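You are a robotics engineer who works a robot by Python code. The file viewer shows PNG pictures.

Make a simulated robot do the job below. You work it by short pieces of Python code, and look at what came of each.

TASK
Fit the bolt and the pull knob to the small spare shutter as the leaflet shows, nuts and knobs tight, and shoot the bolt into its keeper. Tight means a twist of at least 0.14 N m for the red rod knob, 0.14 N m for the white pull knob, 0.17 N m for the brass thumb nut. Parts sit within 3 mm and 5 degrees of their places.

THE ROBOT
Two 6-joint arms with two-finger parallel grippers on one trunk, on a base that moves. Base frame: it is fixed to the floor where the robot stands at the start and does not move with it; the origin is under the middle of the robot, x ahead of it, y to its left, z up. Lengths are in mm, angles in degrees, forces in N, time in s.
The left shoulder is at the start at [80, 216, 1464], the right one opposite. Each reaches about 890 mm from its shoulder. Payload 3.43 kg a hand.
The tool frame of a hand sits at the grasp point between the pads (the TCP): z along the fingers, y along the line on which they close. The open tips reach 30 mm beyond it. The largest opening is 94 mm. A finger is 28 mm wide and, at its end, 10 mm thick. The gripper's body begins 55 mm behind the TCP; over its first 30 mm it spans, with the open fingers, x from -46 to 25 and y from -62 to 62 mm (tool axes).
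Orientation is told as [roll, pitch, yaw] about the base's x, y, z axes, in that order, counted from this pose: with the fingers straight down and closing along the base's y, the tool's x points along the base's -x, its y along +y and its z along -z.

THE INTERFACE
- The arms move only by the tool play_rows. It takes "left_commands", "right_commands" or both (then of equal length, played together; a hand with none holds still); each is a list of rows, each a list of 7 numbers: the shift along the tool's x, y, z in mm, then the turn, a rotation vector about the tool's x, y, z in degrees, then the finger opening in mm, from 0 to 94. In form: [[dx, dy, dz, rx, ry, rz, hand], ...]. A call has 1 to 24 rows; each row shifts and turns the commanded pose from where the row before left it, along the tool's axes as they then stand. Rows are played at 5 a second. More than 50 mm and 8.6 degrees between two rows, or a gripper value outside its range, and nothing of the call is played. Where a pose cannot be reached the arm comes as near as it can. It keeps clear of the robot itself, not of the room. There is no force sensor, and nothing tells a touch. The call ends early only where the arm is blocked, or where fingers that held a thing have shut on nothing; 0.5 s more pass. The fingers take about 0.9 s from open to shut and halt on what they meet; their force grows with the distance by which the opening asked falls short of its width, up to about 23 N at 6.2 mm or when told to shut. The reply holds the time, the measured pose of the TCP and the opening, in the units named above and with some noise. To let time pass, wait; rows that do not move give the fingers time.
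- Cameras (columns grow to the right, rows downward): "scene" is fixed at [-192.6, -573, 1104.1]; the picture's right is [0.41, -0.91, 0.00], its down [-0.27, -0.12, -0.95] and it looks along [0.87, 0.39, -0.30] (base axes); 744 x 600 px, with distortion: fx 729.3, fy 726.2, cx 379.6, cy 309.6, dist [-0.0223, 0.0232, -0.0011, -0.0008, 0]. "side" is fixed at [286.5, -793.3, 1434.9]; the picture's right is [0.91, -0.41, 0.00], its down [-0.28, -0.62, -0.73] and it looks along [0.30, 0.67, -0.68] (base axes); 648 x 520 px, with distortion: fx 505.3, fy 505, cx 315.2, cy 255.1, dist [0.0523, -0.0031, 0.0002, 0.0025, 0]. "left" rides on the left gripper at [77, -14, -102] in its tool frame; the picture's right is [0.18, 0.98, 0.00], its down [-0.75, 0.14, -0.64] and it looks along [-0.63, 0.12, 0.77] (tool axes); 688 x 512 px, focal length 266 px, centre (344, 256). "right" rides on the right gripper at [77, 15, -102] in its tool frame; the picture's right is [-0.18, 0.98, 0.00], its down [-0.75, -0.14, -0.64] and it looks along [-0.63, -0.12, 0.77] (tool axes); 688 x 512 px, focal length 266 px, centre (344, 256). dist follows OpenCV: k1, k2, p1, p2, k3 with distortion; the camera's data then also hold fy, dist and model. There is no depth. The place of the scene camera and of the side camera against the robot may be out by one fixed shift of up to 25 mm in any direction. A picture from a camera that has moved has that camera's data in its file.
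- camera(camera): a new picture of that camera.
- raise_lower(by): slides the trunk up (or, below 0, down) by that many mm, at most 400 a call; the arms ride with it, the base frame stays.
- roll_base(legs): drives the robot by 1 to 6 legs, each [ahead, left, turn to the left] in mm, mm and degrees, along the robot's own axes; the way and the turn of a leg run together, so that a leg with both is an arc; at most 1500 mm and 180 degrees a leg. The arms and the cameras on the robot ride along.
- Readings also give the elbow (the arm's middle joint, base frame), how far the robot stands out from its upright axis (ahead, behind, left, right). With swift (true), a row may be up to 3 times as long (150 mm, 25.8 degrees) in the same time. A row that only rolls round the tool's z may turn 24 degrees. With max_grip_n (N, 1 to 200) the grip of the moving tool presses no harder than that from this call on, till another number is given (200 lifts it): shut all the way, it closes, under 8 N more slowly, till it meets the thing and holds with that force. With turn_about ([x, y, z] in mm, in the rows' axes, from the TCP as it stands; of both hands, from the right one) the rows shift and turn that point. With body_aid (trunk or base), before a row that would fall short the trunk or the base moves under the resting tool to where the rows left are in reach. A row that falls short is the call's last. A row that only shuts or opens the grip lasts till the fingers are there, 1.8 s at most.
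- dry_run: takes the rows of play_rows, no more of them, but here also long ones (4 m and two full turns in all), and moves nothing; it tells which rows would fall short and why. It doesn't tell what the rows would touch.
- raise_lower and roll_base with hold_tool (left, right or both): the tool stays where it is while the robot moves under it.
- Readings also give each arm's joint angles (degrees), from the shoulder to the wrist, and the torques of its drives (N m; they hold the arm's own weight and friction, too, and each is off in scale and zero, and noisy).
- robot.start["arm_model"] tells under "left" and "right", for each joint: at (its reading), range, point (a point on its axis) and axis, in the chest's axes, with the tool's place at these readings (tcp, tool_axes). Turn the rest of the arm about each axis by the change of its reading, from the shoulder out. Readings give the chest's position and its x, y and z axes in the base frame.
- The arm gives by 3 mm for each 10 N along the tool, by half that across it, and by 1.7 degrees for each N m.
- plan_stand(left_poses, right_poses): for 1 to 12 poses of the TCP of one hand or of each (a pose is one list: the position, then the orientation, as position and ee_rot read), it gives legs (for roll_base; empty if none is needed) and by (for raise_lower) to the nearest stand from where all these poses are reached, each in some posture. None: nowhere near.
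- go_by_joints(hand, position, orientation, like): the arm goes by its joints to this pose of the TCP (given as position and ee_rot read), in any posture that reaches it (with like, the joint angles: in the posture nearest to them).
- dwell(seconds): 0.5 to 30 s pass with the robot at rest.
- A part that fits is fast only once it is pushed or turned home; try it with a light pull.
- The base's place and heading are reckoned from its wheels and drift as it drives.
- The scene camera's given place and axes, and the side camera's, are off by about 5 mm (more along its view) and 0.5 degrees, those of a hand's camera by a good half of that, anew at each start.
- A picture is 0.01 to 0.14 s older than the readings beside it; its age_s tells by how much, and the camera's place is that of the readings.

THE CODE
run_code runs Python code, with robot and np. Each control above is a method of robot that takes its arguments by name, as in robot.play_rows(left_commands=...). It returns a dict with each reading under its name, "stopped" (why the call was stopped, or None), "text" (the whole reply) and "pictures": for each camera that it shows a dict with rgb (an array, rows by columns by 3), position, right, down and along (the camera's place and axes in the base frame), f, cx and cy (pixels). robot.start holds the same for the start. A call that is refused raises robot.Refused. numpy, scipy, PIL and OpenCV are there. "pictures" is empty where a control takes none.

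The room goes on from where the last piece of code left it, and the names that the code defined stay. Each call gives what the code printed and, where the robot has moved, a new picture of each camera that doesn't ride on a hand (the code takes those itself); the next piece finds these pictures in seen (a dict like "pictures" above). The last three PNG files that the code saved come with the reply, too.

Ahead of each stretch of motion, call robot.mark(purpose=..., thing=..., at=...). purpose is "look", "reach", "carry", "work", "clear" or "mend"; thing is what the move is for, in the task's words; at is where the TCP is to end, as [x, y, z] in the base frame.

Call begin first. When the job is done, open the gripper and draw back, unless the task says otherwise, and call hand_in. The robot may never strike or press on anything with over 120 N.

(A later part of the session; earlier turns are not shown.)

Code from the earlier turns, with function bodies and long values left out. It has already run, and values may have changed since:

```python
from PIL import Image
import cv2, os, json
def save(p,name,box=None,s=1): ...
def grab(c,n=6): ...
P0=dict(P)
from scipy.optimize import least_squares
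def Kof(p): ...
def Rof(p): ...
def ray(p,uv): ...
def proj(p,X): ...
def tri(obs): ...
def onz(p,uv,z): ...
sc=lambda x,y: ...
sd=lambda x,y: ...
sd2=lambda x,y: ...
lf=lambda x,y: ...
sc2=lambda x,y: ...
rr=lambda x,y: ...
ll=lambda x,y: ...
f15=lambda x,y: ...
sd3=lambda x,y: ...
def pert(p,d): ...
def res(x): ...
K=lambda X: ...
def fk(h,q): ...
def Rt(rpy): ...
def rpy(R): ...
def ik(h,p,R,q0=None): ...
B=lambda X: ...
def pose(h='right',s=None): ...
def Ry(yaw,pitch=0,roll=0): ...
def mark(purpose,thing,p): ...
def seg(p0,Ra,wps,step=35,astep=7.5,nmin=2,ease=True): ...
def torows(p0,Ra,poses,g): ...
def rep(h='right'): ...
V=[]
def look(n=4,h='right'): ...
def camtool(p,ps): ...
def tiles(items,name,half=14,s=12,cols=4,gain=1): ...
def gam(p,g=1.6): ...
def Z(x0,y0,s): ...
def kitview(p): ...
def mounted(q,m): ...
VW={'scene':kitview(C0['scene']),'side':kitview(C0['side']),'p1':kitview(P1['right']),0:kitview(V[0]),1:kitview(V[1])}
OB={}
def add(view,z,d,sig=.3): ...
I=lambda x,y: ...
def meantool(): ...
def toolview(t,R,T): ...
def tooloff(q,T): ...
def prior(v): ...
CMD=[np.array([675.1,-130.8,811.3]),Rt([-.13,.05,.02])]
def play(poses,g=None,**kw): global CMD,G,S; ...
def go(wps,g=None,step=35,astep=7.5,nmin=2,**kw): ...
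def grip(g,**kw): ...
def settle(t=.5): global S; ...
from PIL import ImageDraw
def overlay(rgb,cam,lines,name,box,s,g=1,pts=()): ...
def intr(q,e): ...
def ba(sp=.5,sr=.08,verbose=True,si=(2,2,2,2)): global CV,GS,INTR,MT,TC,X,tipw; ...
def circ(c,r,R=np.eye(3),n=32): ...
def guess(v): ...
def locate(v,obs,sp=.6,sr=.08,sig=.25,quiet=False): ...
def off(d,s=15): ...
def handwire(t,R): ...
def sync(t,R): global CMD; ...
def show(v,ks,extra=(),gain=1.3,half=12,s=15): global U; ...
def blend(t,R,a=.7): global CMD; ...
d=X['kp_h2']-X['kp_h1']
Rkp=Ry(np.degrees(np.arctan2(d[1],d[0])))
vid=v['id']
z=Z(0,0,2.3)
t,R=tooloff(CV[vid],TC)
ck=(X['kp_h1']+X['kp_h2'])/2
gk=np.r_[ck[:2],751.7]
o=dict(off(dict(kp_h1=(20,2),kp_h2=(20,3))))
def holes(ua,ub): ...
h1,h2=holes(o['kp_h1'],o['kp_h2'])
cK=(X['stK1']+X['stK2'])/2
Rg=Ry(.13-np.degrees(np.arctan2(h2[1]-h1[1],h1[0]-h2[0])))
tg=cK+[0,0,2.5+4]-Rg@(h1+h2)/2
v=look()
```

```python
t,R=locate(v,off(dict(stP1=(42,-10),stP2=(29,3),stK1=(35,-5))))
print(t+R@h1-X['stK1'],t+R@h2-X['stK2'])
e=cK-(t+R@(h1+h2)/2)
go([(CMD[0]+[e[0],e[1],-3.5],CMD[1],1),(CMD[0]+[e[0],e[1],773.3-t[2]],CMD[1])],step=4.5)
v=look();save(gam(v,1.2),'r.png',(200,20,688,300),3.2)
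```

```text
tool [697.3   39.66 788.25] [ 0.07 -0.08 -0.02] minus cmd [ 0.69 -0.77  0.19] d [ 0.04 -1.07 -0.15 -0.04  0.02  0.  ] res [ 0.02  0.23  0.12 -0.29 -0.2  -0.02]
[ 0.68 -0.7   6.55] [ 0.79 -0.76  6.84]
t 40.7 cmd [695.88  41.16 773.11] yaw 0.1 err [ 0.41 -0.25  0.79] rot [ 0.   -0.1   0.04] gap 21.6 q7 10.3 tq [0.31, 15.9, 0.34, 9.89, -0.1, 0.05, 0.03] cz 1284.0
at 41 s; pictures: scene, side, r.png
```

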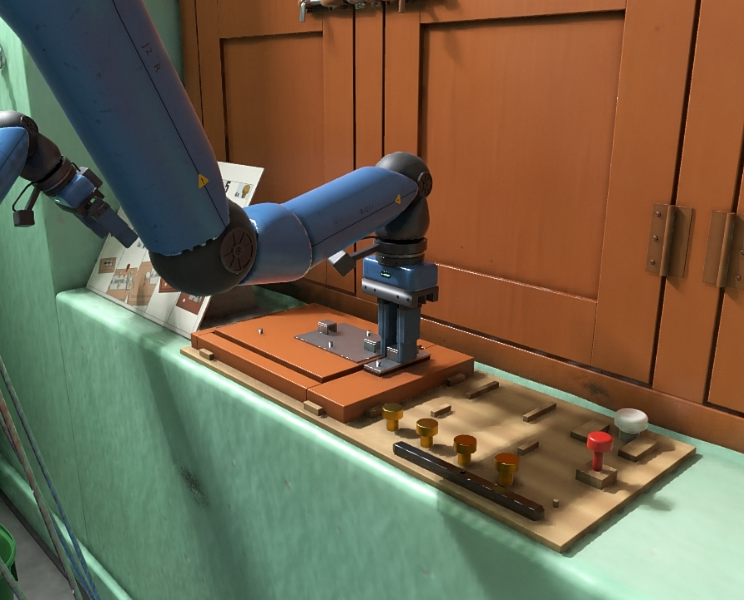

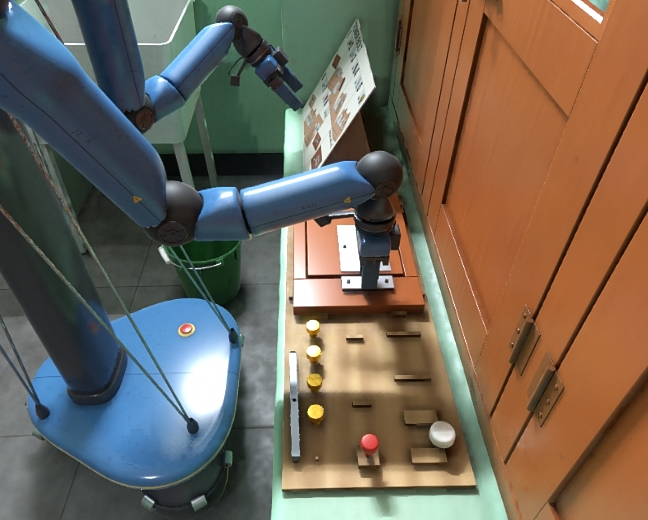

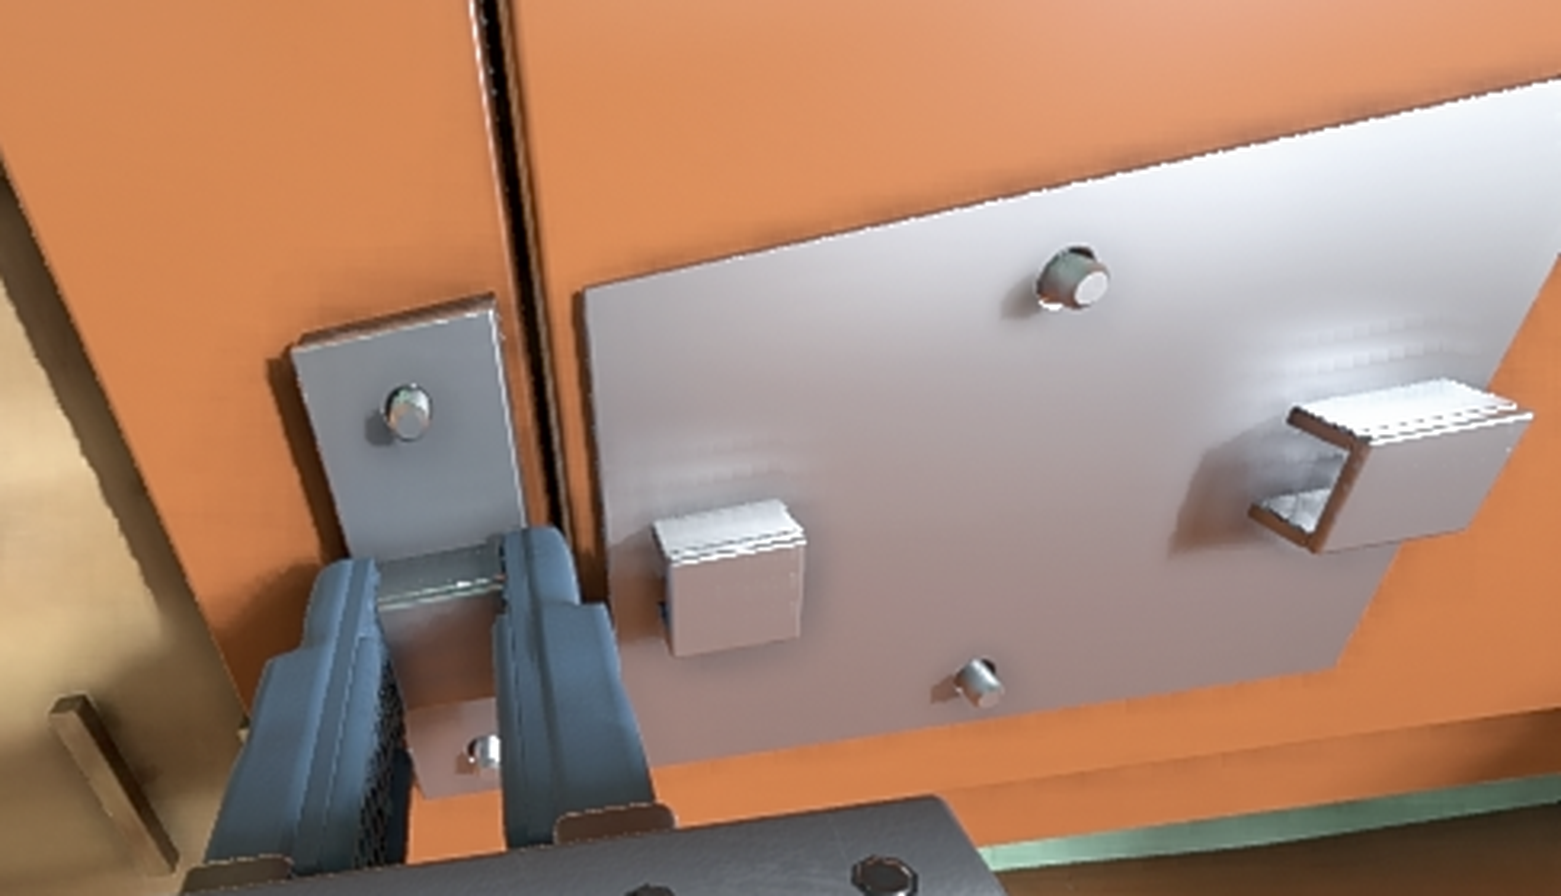

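```python
z=Z(200,20,3.2)
t,R=locate(v,[('stK1',z(406,423)),('stP1',z(1090,288)),('stP2',z(990,696))])
q=v['cam'];print('keeper centre',t+R@(h1+h2)/2)
for n,u,zz in[('plFR',(584,290),741),('plBL',(1336,664),741),('edge',(1560,79),741),('edgeB',(655,767),741),('gR',(670,567),756.8),('gR',(805,540),756.8),('gR',(800,636),756.8),('gR',(674,657),756.8),('gL',(1366,445),756.8),('gL',(1531,415),756.8),('gL',(1466,530),756.8),('gL',(1316,553),756.8)]: print(n,onz(q,z(*u),zz))
def cyl(c,prof): return [(circ([c[0],c[1],zz],r),col) for r,zz,col in prof]
L=sum([cyl(X[k],[(13,737,'lime'),(13,724.5,'cyan'),(7,707.6,'red')]) for k in('n1','n2','n3','n4')],[])
overlay(P0['scene']['rgb'],CV['scene'],L,'a.png',(400,405,540,495),11,1.2)
overlay(V[1]['rgb'],CV[1],L,'b.png',(120,0,390,110),5.8,1.0)
```

```text
tool [696.64  40.26 774.44] [-0.03 -0.09  0.06] minus cmd [ 0.76 -0.9   1.33] d [ 0.59 -0.58 -0.11 -0.05 -0.02 -0.03] res [ 0.22  0.2   0.05 -0.44 -0.54  0.31]
keeper centre [696.94  40.27 742.07]
plFR [649.45  69.77 741.  ]
plBL [743.83 209.48 741.  ]
edge [649.04 196.75 741.  ]
edgeB [745.65  75.91 741.  ]
gR [688.92  78.15 756.8 ]
gR [688.2   99.37 756.8 ]
gR [706.32  99.67 756.8 ]
gR [706.59  78.24 756.8 ]
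gL [688.29 179.37 756.8 ]
gL [687.99 200.51 756.8 ]
gL [706.03 201.05 756.8 ]
gL [705.92 179.75 756.8 ]
at 41 s; pictures: a.png, b.png
```

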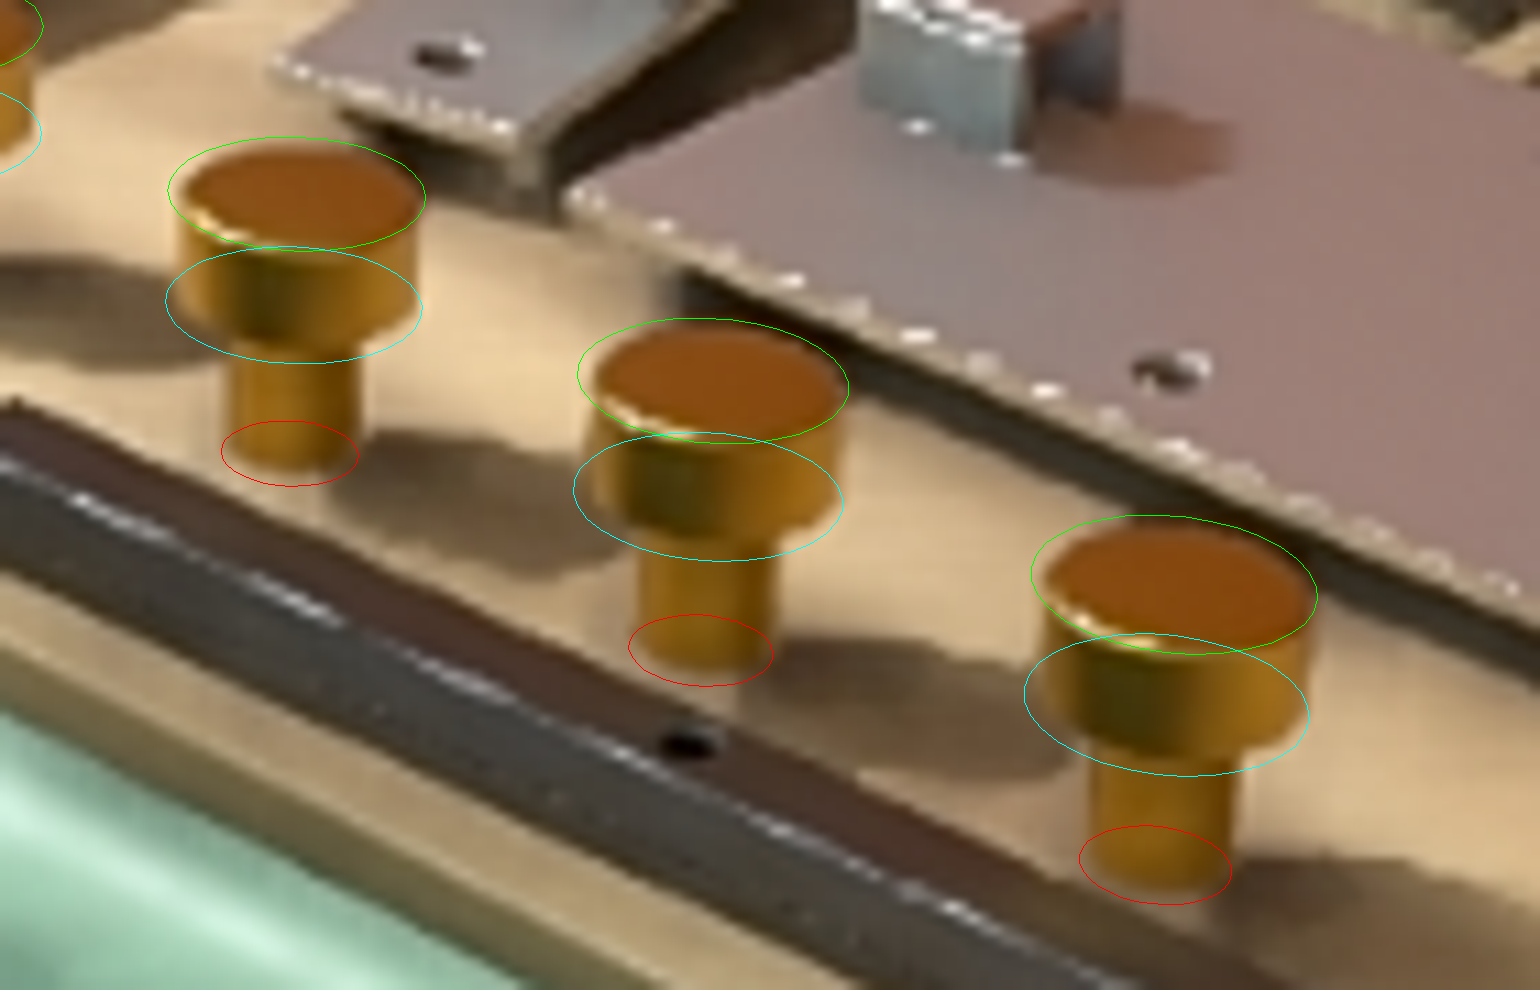

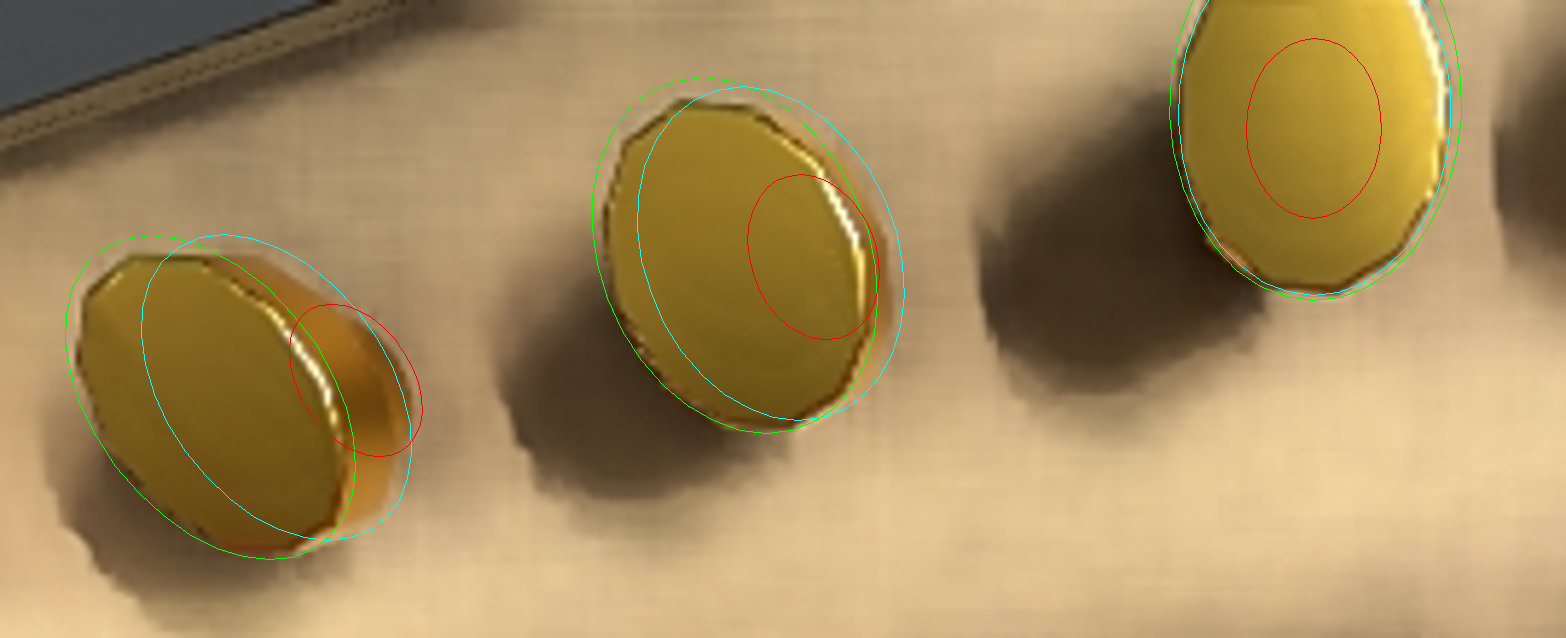

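```python
from scipy.ndimage import map_coordinates
from scipy.spatial import ConvexHull
def f_brass(rgb):
    a=rgb.astype(float);return (a[...,1]*.5+a[...,0]*.0-a[...,2])/(a[...,1]+15)   # >0 on brass
def f_finger(rgb):
    a=rgb.astype(float);return (a[...,2]>a[...,0]*.97)&(a[...,1]>a[...,0]*1.03)
def prism(c,r,zt,h,phi,n=12,sgn=-1):
    a=np.radians(phi)+(np.arange(n)+.5)*2*np.pi/n   # phi = direction of a flat's normal
    p=np.c_[c[0]+r*np.cos(a),c[1]+r*np.sin(a)]
    return np.r_[np.c_[p,np.full(n,zt)],np.c_[p,np.full(n,zt+sgn*h)]]
def hull_d(uv,pts):
    E=ConvexHull(uv).equations;return (pts@E[:,:2].T+E[:,2]).max(1)
def outline(rgb,cam,V3,feat=f_brass,rng=7):
    Fm=feat(rgb);bad=cv2.dilate(cv2.morphologyEx(f_finger(rgb).astype(np.uint8),cv2.MORPH_OPEN,np.ones((3,3),np.uint8)),np.ones((7,7),np.uint8))
    uv=proj(cam,V3);hv=uv[ConvexHull(uv).vertices];out=[];c=hv.mean(0)
    for a,b in zip(hv,np.roll(hv,-1,0)):
        Ln=np.linalg.norm(b-a);d=(b-a)/Ln;n=np.array([d[1],-d[0]]);n*=np.sign(n@(a-c))
        for s_ in np.arange(.35,Ln,.7):
            ts=np.arange(-rng,rng,.1);pp=a+d*s_+ts[:,None]*n
            if pp.min()<1 or pp[:,0].max()>rgb.shape[1]-2: continue
            val=map_coordinates(Fm,[pp[:,1],pp[:,0]],order=1)
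            i=np.argmax(np.cumsum(np.sign(val)))
            if 8<i<len(ts)-8 and not bad[int(round(pp[i,1])),int(round(pp[i,0]))]: out.append(pp[i]+.05*n)
    return np.array(out)
def fitnut(rgb,cam,c,zt,r=12.2,h=11.3,sgn=-1,feat=f_brass,n=12,name=None,fixr=False):
    x=np.r_[c[0],c[1],r,0.];
    for it,rng in enumerate((8,4)):
        pts=outline(rgb,cam,prism(x[:2],x[2],zt,h,x[3],n,sgn),feat,rng)
        f=lambda y:np.r_[hull_d(proj(cam,prism(y[:2],y[2],zt,h,y[3],n,sgn)),pts),(y[2]-r)*(100 if fixr else .1)]
        s=min((least_squares(f,np.r_[x[:3],ph],loss='cauchy',f_scale=.4) for ph in np.arange(4)*90/n),key=lambda s:s.cost);x=s.x
    print('nut',x[:3],'phi',round(x[3]%(360/n),1),'n',len(pts),'med',np.median(np.abs(s.fun)).round(2))
    if name:
        V3=prism(x[:2],x[2],zt,h,x[3],n,sgn);u=proj(cam,V3).mean(0).astype(int);box=(u[0]-60,u[1]-55,u[0]+60,u[1]+55)
        im=overlay(rgb,cam,[(V3[list(range(n))+[0]],'lime'),(V3[list(range(n,2*n))+[n]],'cyan')],None,box,7,1.2);d=ImageDraw.Draw(im)
        for p in (pts+.5-box[:2])*7: d.ellipse([p[0]-1,p[1]-1,p[0]+1,p[1]+1],fill='red')
        im.save(name)
    return x[:2],x[3]%(360/n),x[2]
NUT={}
for k in('n1','n2','n3','n4'): NUT[k]=fitnut(V[0]['rgb'],CV[0],X[k],736.6,name='a.png' if k=='n1' else None)
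for k in('n2','n3','n4'): NUT[k]=fitnut(V[1]['rgb'],CV[1],X[k],736.6,name='b.png')
fitnut(V[12]['rgb'],V[12]['cam'],X['n1'],736.6,name='c.png')
```

```text
nut [592.98 -58.46  11.56] phi 18.8 n 106 med 0.41
nut [ 592.69 -113.25   12.25] phi 3.7 n 120 med 0.46
nut [ 592.66 -168.27   12.2 ] phi 12.9 n 120 med 0.47
nut [ 592.79 -222.68   11.96] phi 7.7 n 106 med 0.32
nut [ 593.16 -113.31   12.26] phi 11.3 n 175 med 0.54
nut [ 592.43 -167.8    12.17] phi 13.9 n 220 med 0.44
nut [ 592.69 -222.71   12.13] phi 12.6 n 216 med 0.32
nut [592.27 -56.98  11.99] phi 14.5 n 188 med 0.16
at 41 s; pictures: a.png, b.png, c.png
```

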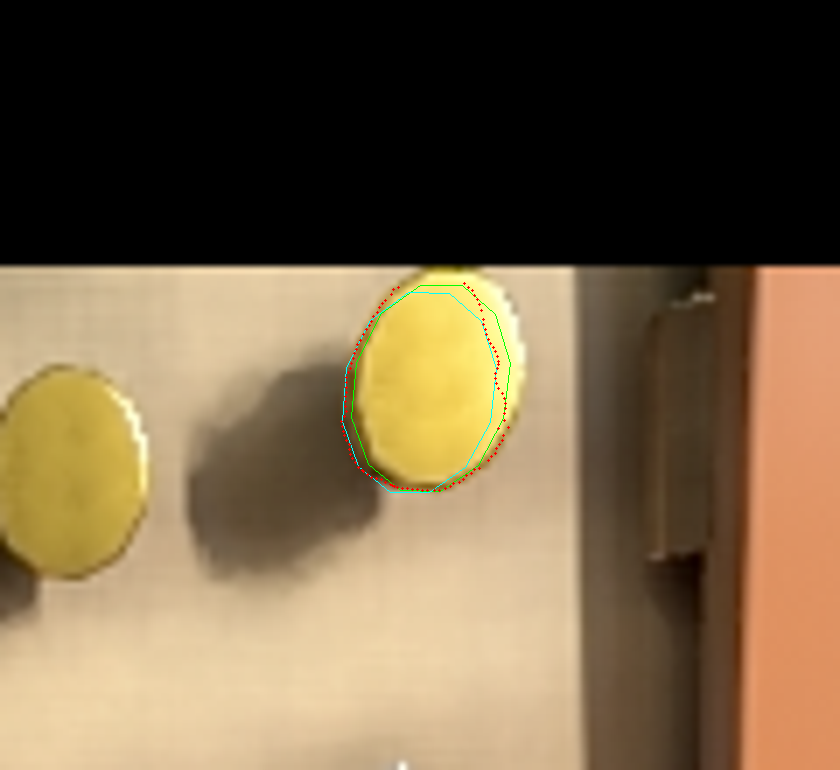

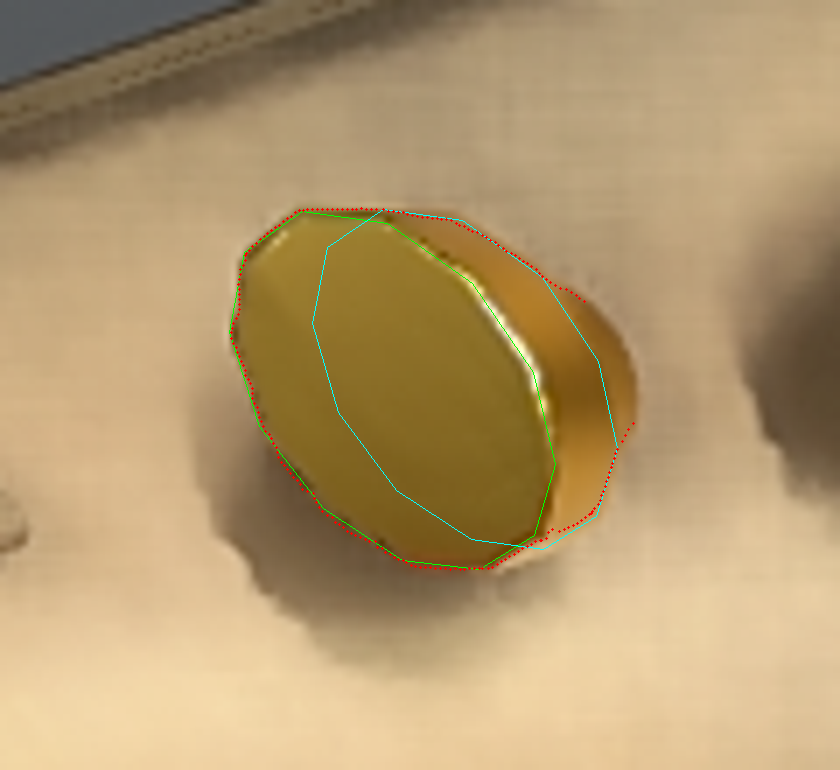

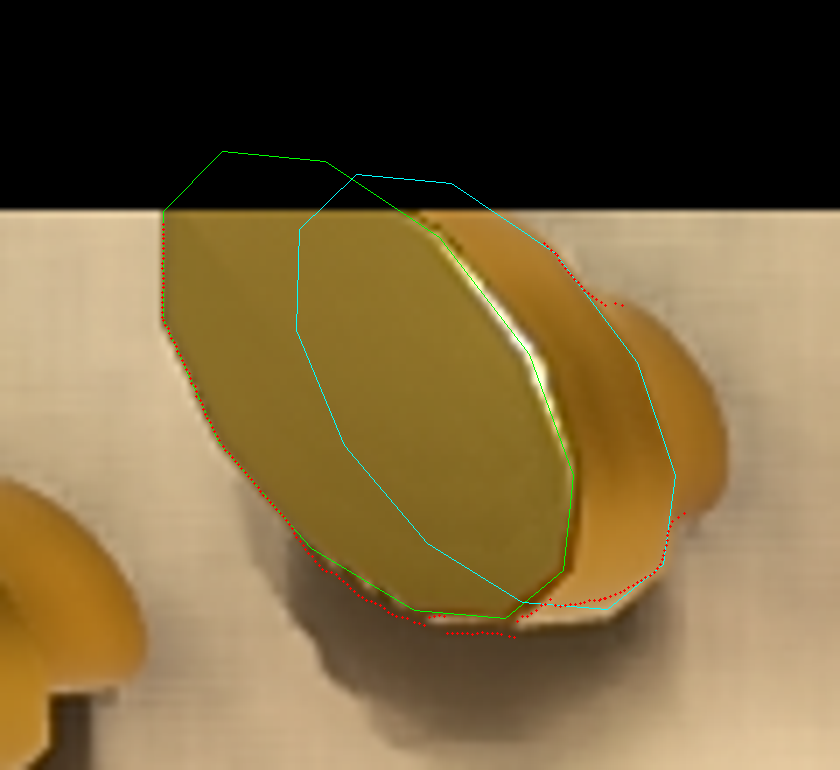

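```python
blend(t,R,.7)
mark('clear','keeper',(697,40,798));grip(34)
NP={'n1':(592.4,-57.2),'n2':(592.4,-112.3),'n3':(592.4,-167.4),'n4':(592.6,-222.4)}
g=np.r_[NP['n1'],757.3]
mark('reach','brass thumb nut',g)
go([((696.5,39,798),Ry(2),1.3),((625,-35,795),Ry(55)),(g+[0,0,17],Ry(75)),(g+[0,0,14],Ry(75),1)],astep=8)
v=look();c,ph,_=fitnut(v['rgb'],TC,(0,0),CMD[0][2]-736.6,sgn=1,name='a.png');save(v,'r.png',(0,0,688,340),2.3)
```

```text
t 41.4 cmd [696.41  40.53 774.04] yaw 0.1 err [ 0.19  0.4  -0.44] rot [ 0.02 -0.03  0.05] gap 33.7 q7 10.3 tq [0.33, 15.06, 0.28, 10.06, -0.03, 0.01, 0.01] cz 1284.0
t 44.4 cmd [592.4 -57.2 771.3] yaw 75.0 err [-1.06  1.47  0.3 ] rot [ 0.15  0.17 -0.19] gap 33.7 q7 -76.7 tq [0.8, 9.43, 0.32, 9.23, -0.09, 0.07, -0.06] cz 1284.0
nut [ 0.46 -0.35 11.75] phi 2.0 n 145 med 0.35
at 44 s; pictures: scene, side, a.png, r.png
```

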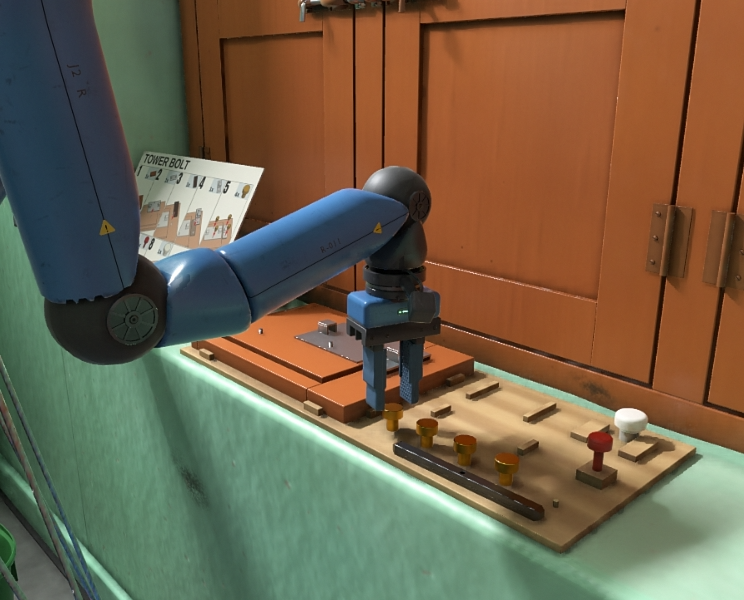

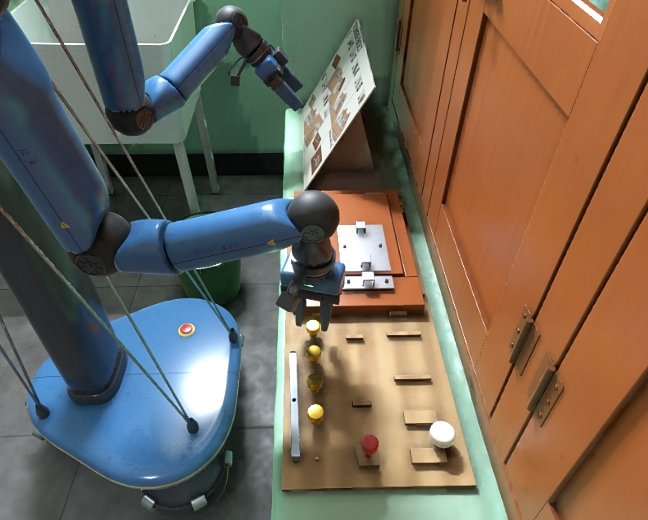

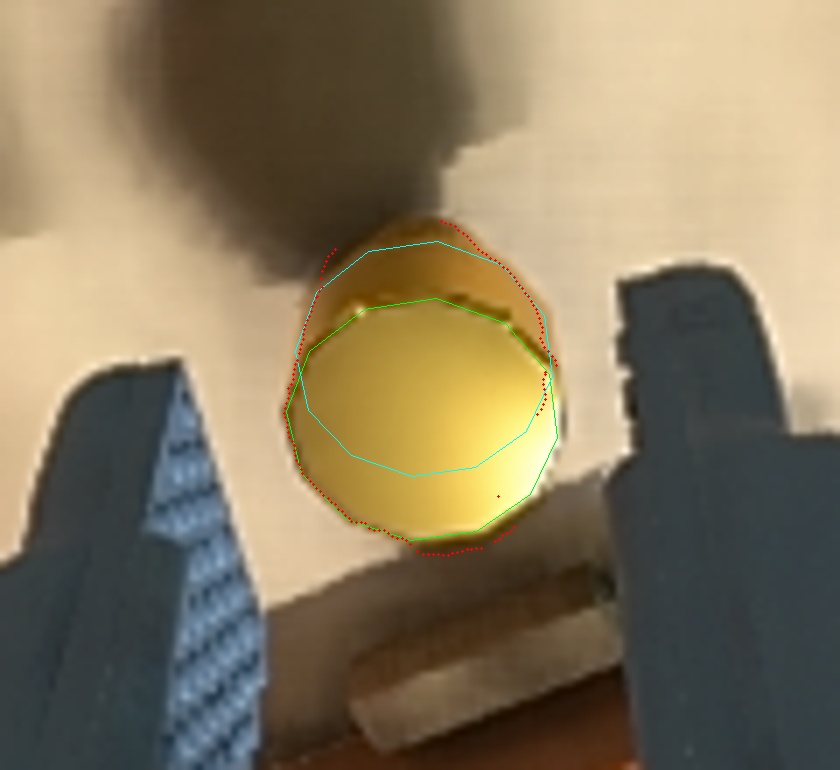

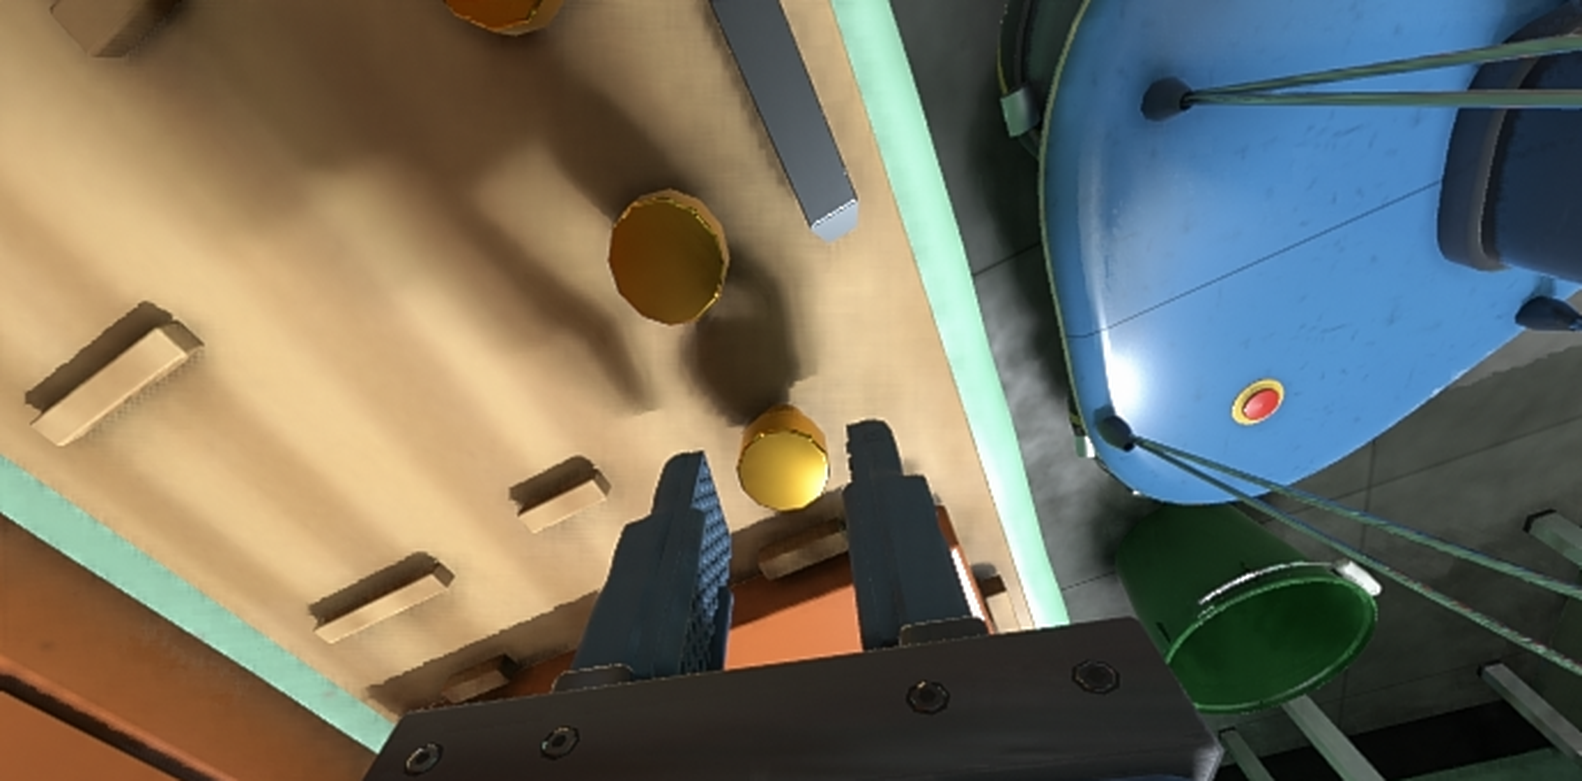

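```python
def f_brass(rgb):
    a=rgb.astype(float);f=(a[...,1]*.5-a[...,2])/(a[...,1]+15)
    hi=(a[...,0]>235)&(a[...,1]>205)&((a[...,1]-a[...,2]>75)|(a[...,1]>247));f[hi]=np.maximum(f[hi],.2);return f
rs=[]
for dz in(34,36):
    a=fitnut(v['rgb'],TC,(0,0),dz,r=12,sgn=1,fixr=True)[0];b=fitnut(v['rgb'],TC,(53,-14),dz,r=12,sgn=1,fixr=True)[0];print(dz,np.linalg.norm(a-b));rs.append((dz,np.linalg.norm(a-b),a))
w=(55.1-rs[0][1])/(rs[1][1]-rs[0][1]);print('depth',34+2*w,rs[0][2]+w*(rs[1][2]-rs[0][2]),'guess',tooloff(guess(v),TC)[0])
```

```text
nut [ 0.62 -0.03 12.  ] phi 29.6 n 146 med 0.48
nut [ 53.37 -15.03  11.73] phi 0.1 n 218 med 0.23
34 54.8408004703399
nut [-0.31 -0.39 12.  ] phi 0.7 n 150 med 0.4
nut [ 53.05 -15.47  11.9 ] phi 0.2 n 218 med 0.23
36 55.447401226423366
depth 34.85459679059298 [ 0.22 -0.19] guess [592.2  -55.94 771.47]
at 44 s; pictures: none, as the robot has not moved
```

```python
go([(CMD[0]+CMD[1]@[.22,-.19,34.85-20.7],CMD[1])],step=7)
grip(0,max_grip_n=14)
v=look();c,ph,_=fitnut(v['rgb'],TC,(0,0),20.7,r=12,sgn=1,name='a.png',fixr=True);print(tooloff(guess(v),TC)[0])
```

```text
t 45.7 cmd [592.53 -57.46 757.15] yaw 75.0 err [-1.41  0.45  1.55] rot [ 0.17  0.26 -0.29] gap 33.7 q7 -76.6 tq [0.3, 9.56, 0.31, 9.15, -0.04, 0.08, 0.01] cz 1284.0
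t 46.8 cmd [592.53 -57.46 757.15] yaw 75.0 err [-1.18  0.43  1.25] rot [0.24 0.14 0.21] gap 23.6 q7 -77.1 tq [0.28, 9.59, 0.28, 9.59, -0.05, 0.02, 0.01] cz 1284.0
nut [ 0.25  0.19 12.  ] phi 25.7 n 97 med 1.0
[592.05 -56.86 758.09]
at 47 s; pictures: scene, side, a.png
```

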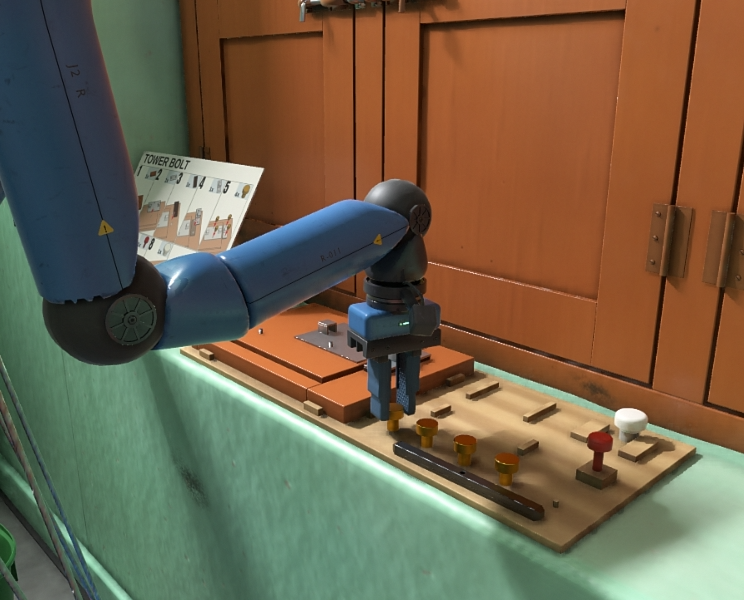

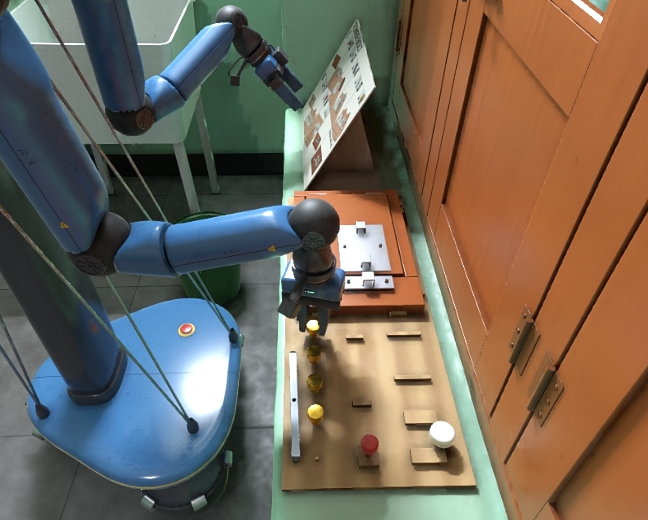

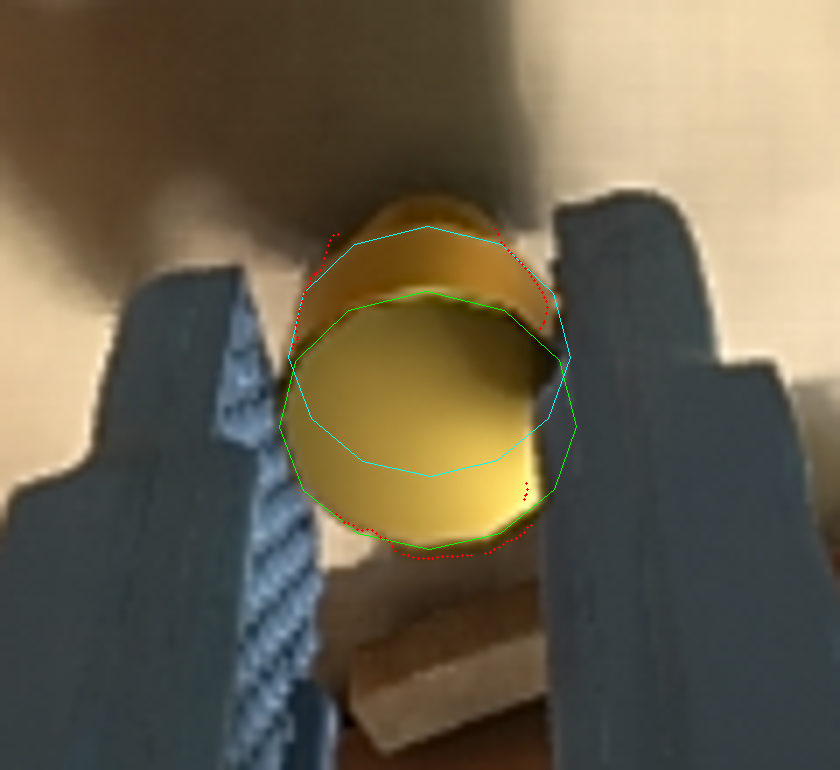

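```python
NB=49.2
st=X['stK1'];tg=st+[0,0,NB+4]
mark('carry','brass thumb nut',st+[0,0,NB-4])
go([(CMD[0]+[0,0,18],CMD[1],1.5),((610,-30,806),Ry(110)),(tg+[0,0,5],Ry(165)),(tg,Ry(165),2)],astep=8)
v=look();show(v,['stP1','stP2','stK2','leafFR']);save(v,'r.png',(0,0,688,340),2.3)
```

```text
t 50.4 cmd [660.92  40.39 802.47] yaw 165.0 err [-1.22  1.08 -0.57] rot [ 0.08  0.29 -0.09] gap 23.6 q7 -153.7 tq [0.34, 13.64, 0.26, 9.93, -0.04, 0.07, 0.05] cz 1284.0
at 50 s; pictures: scene, side, t.png, r.png
```

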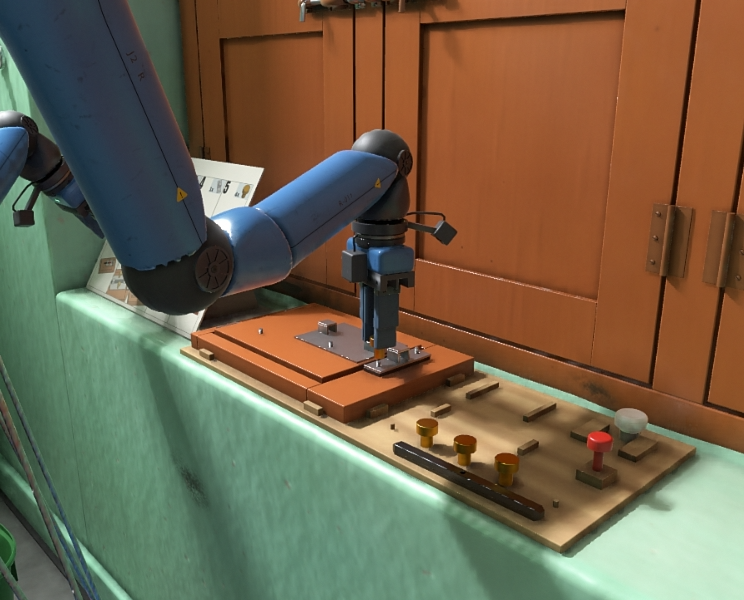

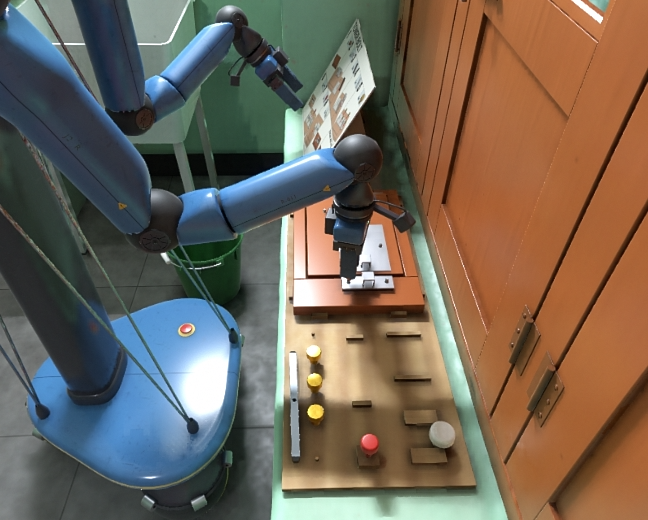

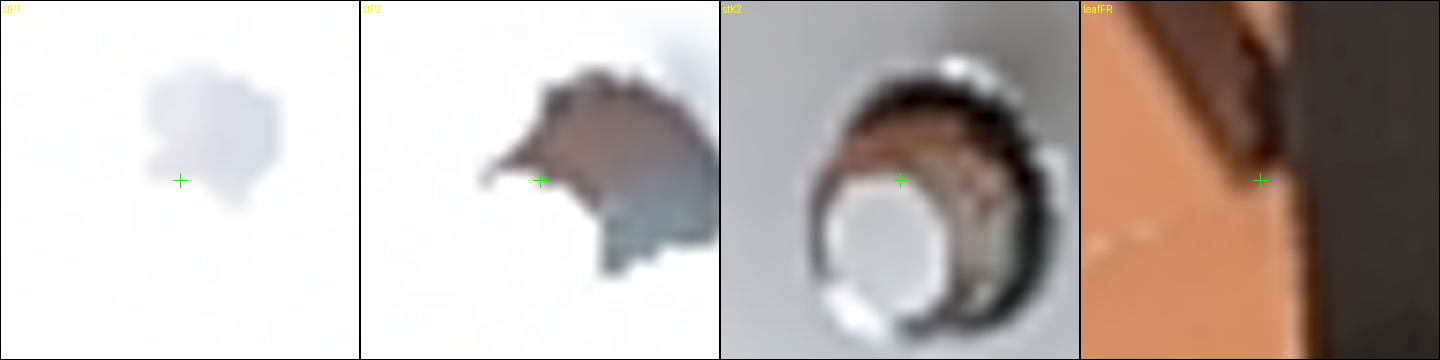

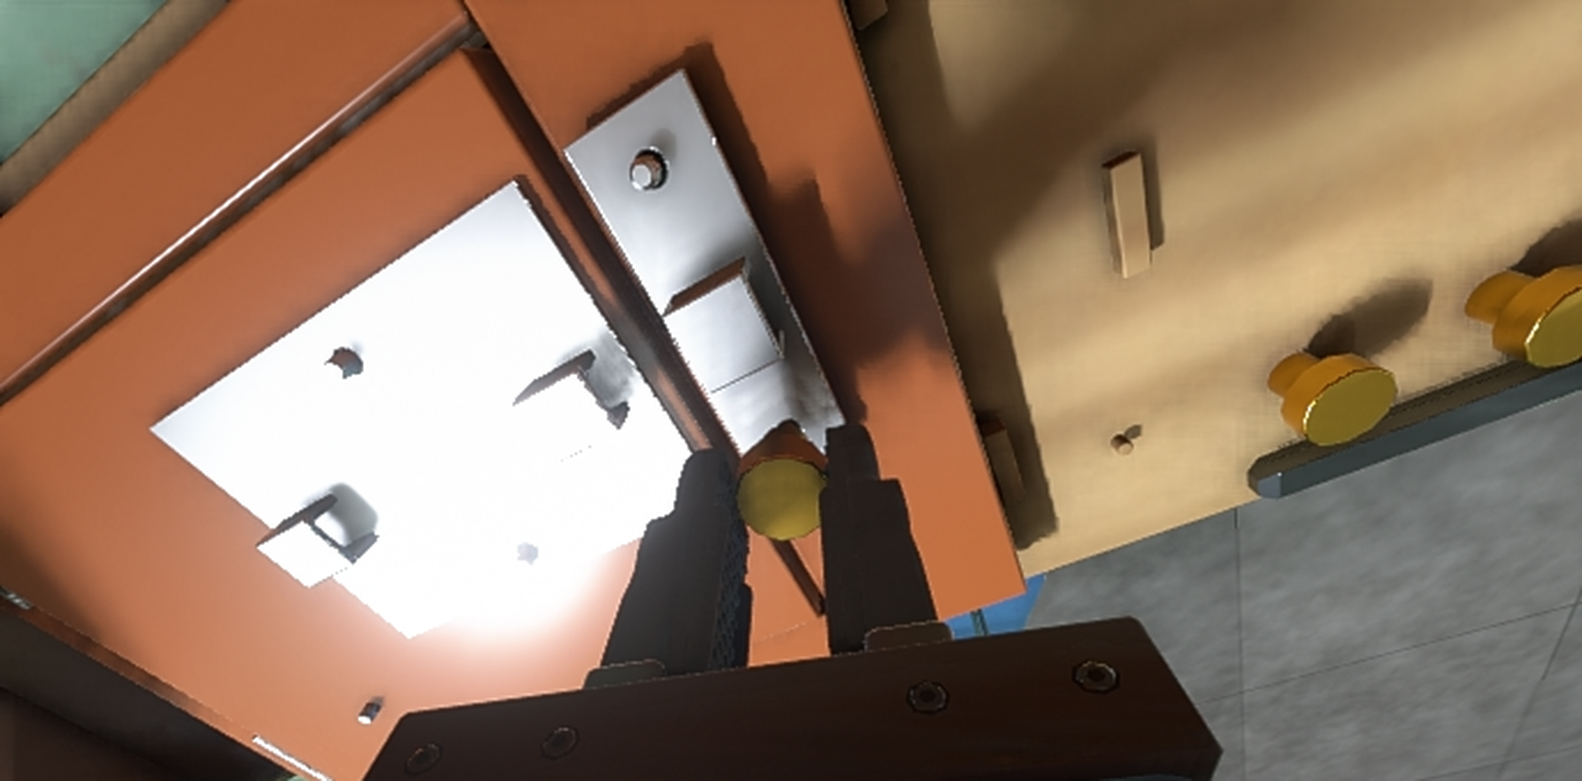

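```python
vid=v['id'];VW[vid]=prior(v);z=Z(0,0,2.3)
for (k,u),sg in zip(off(dict(stK2=(-14,62),stP2=(0,50),stP1=(2,25))),(.25,.6,.7)): OB[k][vid]=(u,sg)
add(vid,z,dict(stW=(365,719),shFR=(1026,591),leafBR=(461,49),n2=(1350,408)),.6)
ba(si=(1,1,1,1),verbose=False);print({k:(proj(CV[vid],X[k])[0]-OB[k][vid][0]) for k in OB if vid in OB[k]});print({k:X[k] for k in('stK1','stK2','stP1','stP2','stW')})
t,R=tooloff(CV[vid],TC);print(t-CMD[0],t+R@[0,0,NB]-X['stK1'])
def nutwire(t,R,zt=21.3,c=(0,0),col='lime'):
    Vv=prism(c,12,zt,11.3,0,12,1);W=lambda A:np.array(A)@R.T+t
    return [(W(Vv[list(range(12))+[0]]),col),(W(Vv[list(range(12,24))+[12]]),'cyan'),(W(circ([c[0],c[1],zt+28],6.7)),'red')]
def studwire(k,zb=741): return [(circ(X[k],2.2),'yellow'),(circ([X[k][0],X[k][1],zb],3),'yellow')]
def views3(v,cam,L,c,name='a.png',g=1.7):
    ims=[overlay(v['rgb'],cam,L,None,(305,165,375,245),9,g)]
    for cn in('scene','side'):
        p=grab(cn,4);v[cn]=p['rgb'];u=proj(CV[cn],c)[0].astype(int)
        ims.append(overlay(p['rgb'],CV[cn],L,None,(u[0]-16,u[1]-30,u[0]+16,u[1]+18),15,1.3))
    Image.fromarray(np.hstack([np.array(i) for i in ims])).save(name)
views3(v,CV[vid],nutwire(t,R)+studwire('stK1'),X['stK1'])
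```

```text
cost 196.09914569360458 417 mount [ 2.12  3.   -5.32  0.47 -0.3   0.23] tip [13.05  1.61  1.  ] intr [-0.44  0.13 -0.26 -0.39] cam in tool [  77.6    16.93 -108.65]
scene [ 3.6   5.09  4.64  0.12 -0.08  0.14] 0.32
side [ 1.96  6.58  5.88  0.   -0.06  0.21] 0.24
p1 [ 0.11 -0.22 -0.01 -0.05 -0.03 -0.02] 0.28
0 [-0.34 -1.13  0.4   0.04  0.02  0.03] 0.4 [ 675.34 -131.05  991.76] [-0.05  0.13  0.03]
1 [ 0.27  0.53 -0.4   0.12  0.05  0.06] 0.32 [ 675.59 -131.12  811.94] [-0.05  0.09  0.05]
2 [-0.23  0.82  0.16 -0.09  0.1  -0.01] 0.38 [ 691.51 -228.21  768.1 ] [-0.02  0.16  0.59]
3 [-0.35 -0.45  0.2  -0.09  0.   -0.03] 0.33 [ 691.78 -226.6   750.06] [-0.05 -0.04  0.56]
6 [-0.11  0.45  0.08  0.   -0.   -0.02] 0.42 [711.36  84.7  803.77] [ 0.25  0.05 -0.01]
7 [-0.13  0.15 -0.21  0.06  0.02 -0.  ] 0.28 [699.1   88.49 783.42] [0.28 0.   0.  ]
9 [ 0.16 -0.1   0.17  0.    0.    0.09] 0.3 [ 778.81 -121.27  759.93] [-0.13  6.1  77.17]
14 [-0.11  0.2  -0.13  0.02 -0.02  0.  ] 0.35 [695.21  40.92 770.2 ] [ 0.07 -0.01 -0.4 ]
15 [ 0.29  0.04 -0.53 -0.02 -0.01 -0.01] 0.63 [689.05 -67.82 769.18] [-0.04 -0.23 12.81]
21 [ 0.44 -0.61  0.15 -0.05  0.02 -0.09] 0.27 [661.19  41.11 802.17] [  0.11  -0.28 164.91]
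tips [-0.31 -0.14 -0.65  0.41  0.11  1.51  0.23  0.01  0.47  0.07 -0.46 -1.65  0.    0.35 -0.31  0.04 -0.22 -0.21  0.24 -0.06  0.36 -0.28 -0.09  0.4
  0.23  1.25]
{'n2': array([0.01, 0.66]), 'stK2': array([ 0.02, -0.18]), 'stP1': array([-0.16,  0.05]), 'stP2': array([ 0.24, -0.4 ]), 'stW': array([-0.13,  0.17]), 'shFR': array([0.04, 0.43]), 'leafBR': array([-0.01,  0.26])}
{'stK1': array([660.51,  40.67, 749.56]), 'stK2': array([732.32,  40.8 , 749.45]), 'stP1': array([660.21, 138.79, 749.57]), 'stP2': array([732.13, 139.03, 749.43]), 'stW': array([623.96, 259.27, 746.16])}
[ 0.27  0.72 -0.31] [0.43 0.42 3.41]
at 50 s; pictures: a.png
```

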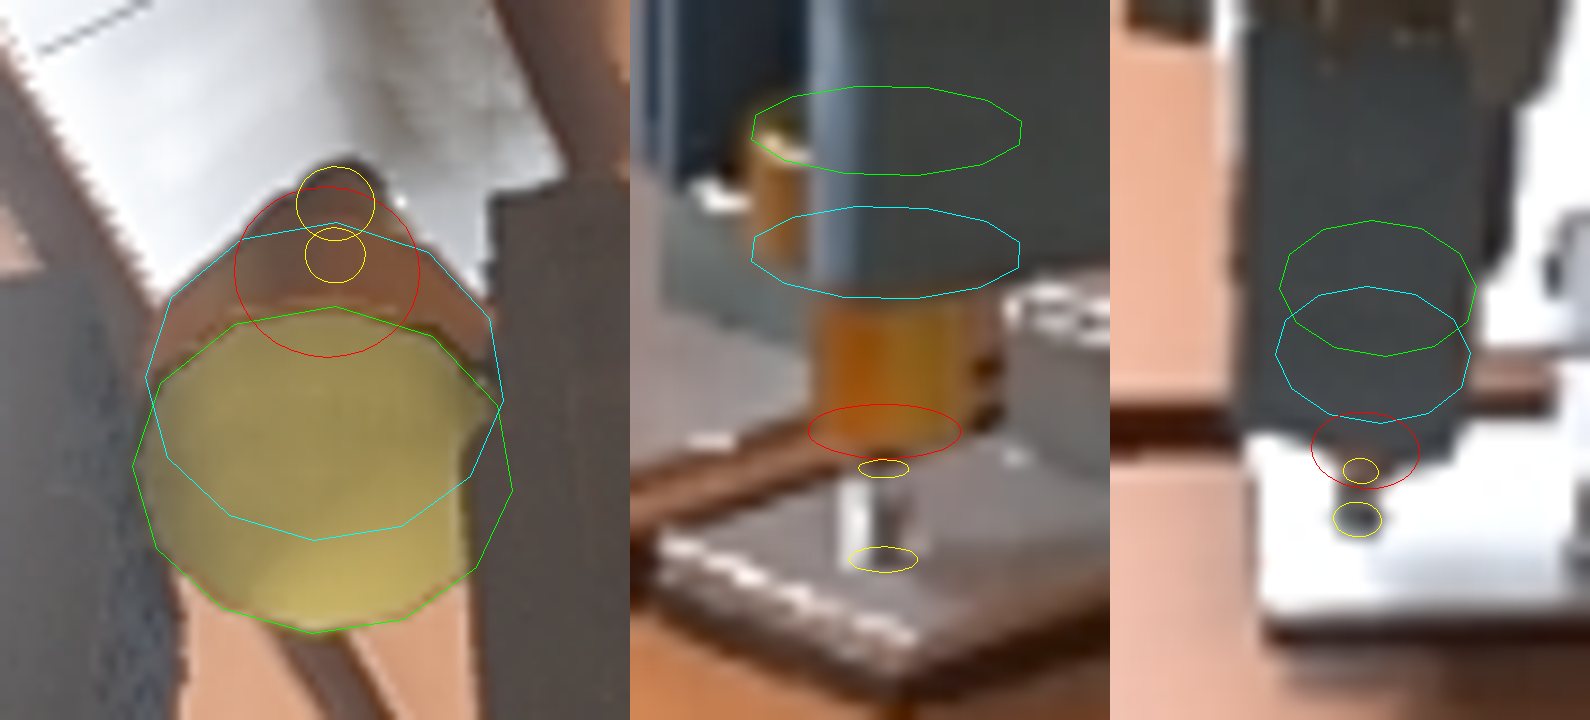

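```python
blend(t,R,.7)
st=X['stK1'];tg=np.r_[st[:2]+[-.35,.2],st[2]+NB-4.0]
go([(tg+[0,0,5],Ry(165),1),(tg,Ry(165))],step=3)
v=look();show(v,['stK2','stP2','stW','shFR']);q=guess(v);views3(v,q,nutwire(*tooloff(q,TC))+studwire('stK1'),st)
```

```text
t 51.4 cmd [660.16  40.87 794.76] yaw 165.0 err [0.61 0.4  2.84] rot [ 0.05  0.19 -0.09] gap 23.6 q7 -153.6 tq [0.28, 14.15, 0.26, 9.64, -0.01, 0.16, 0.02] cz 1284.0
at 51 s; pictures: scene, side, t.png, a.png
```

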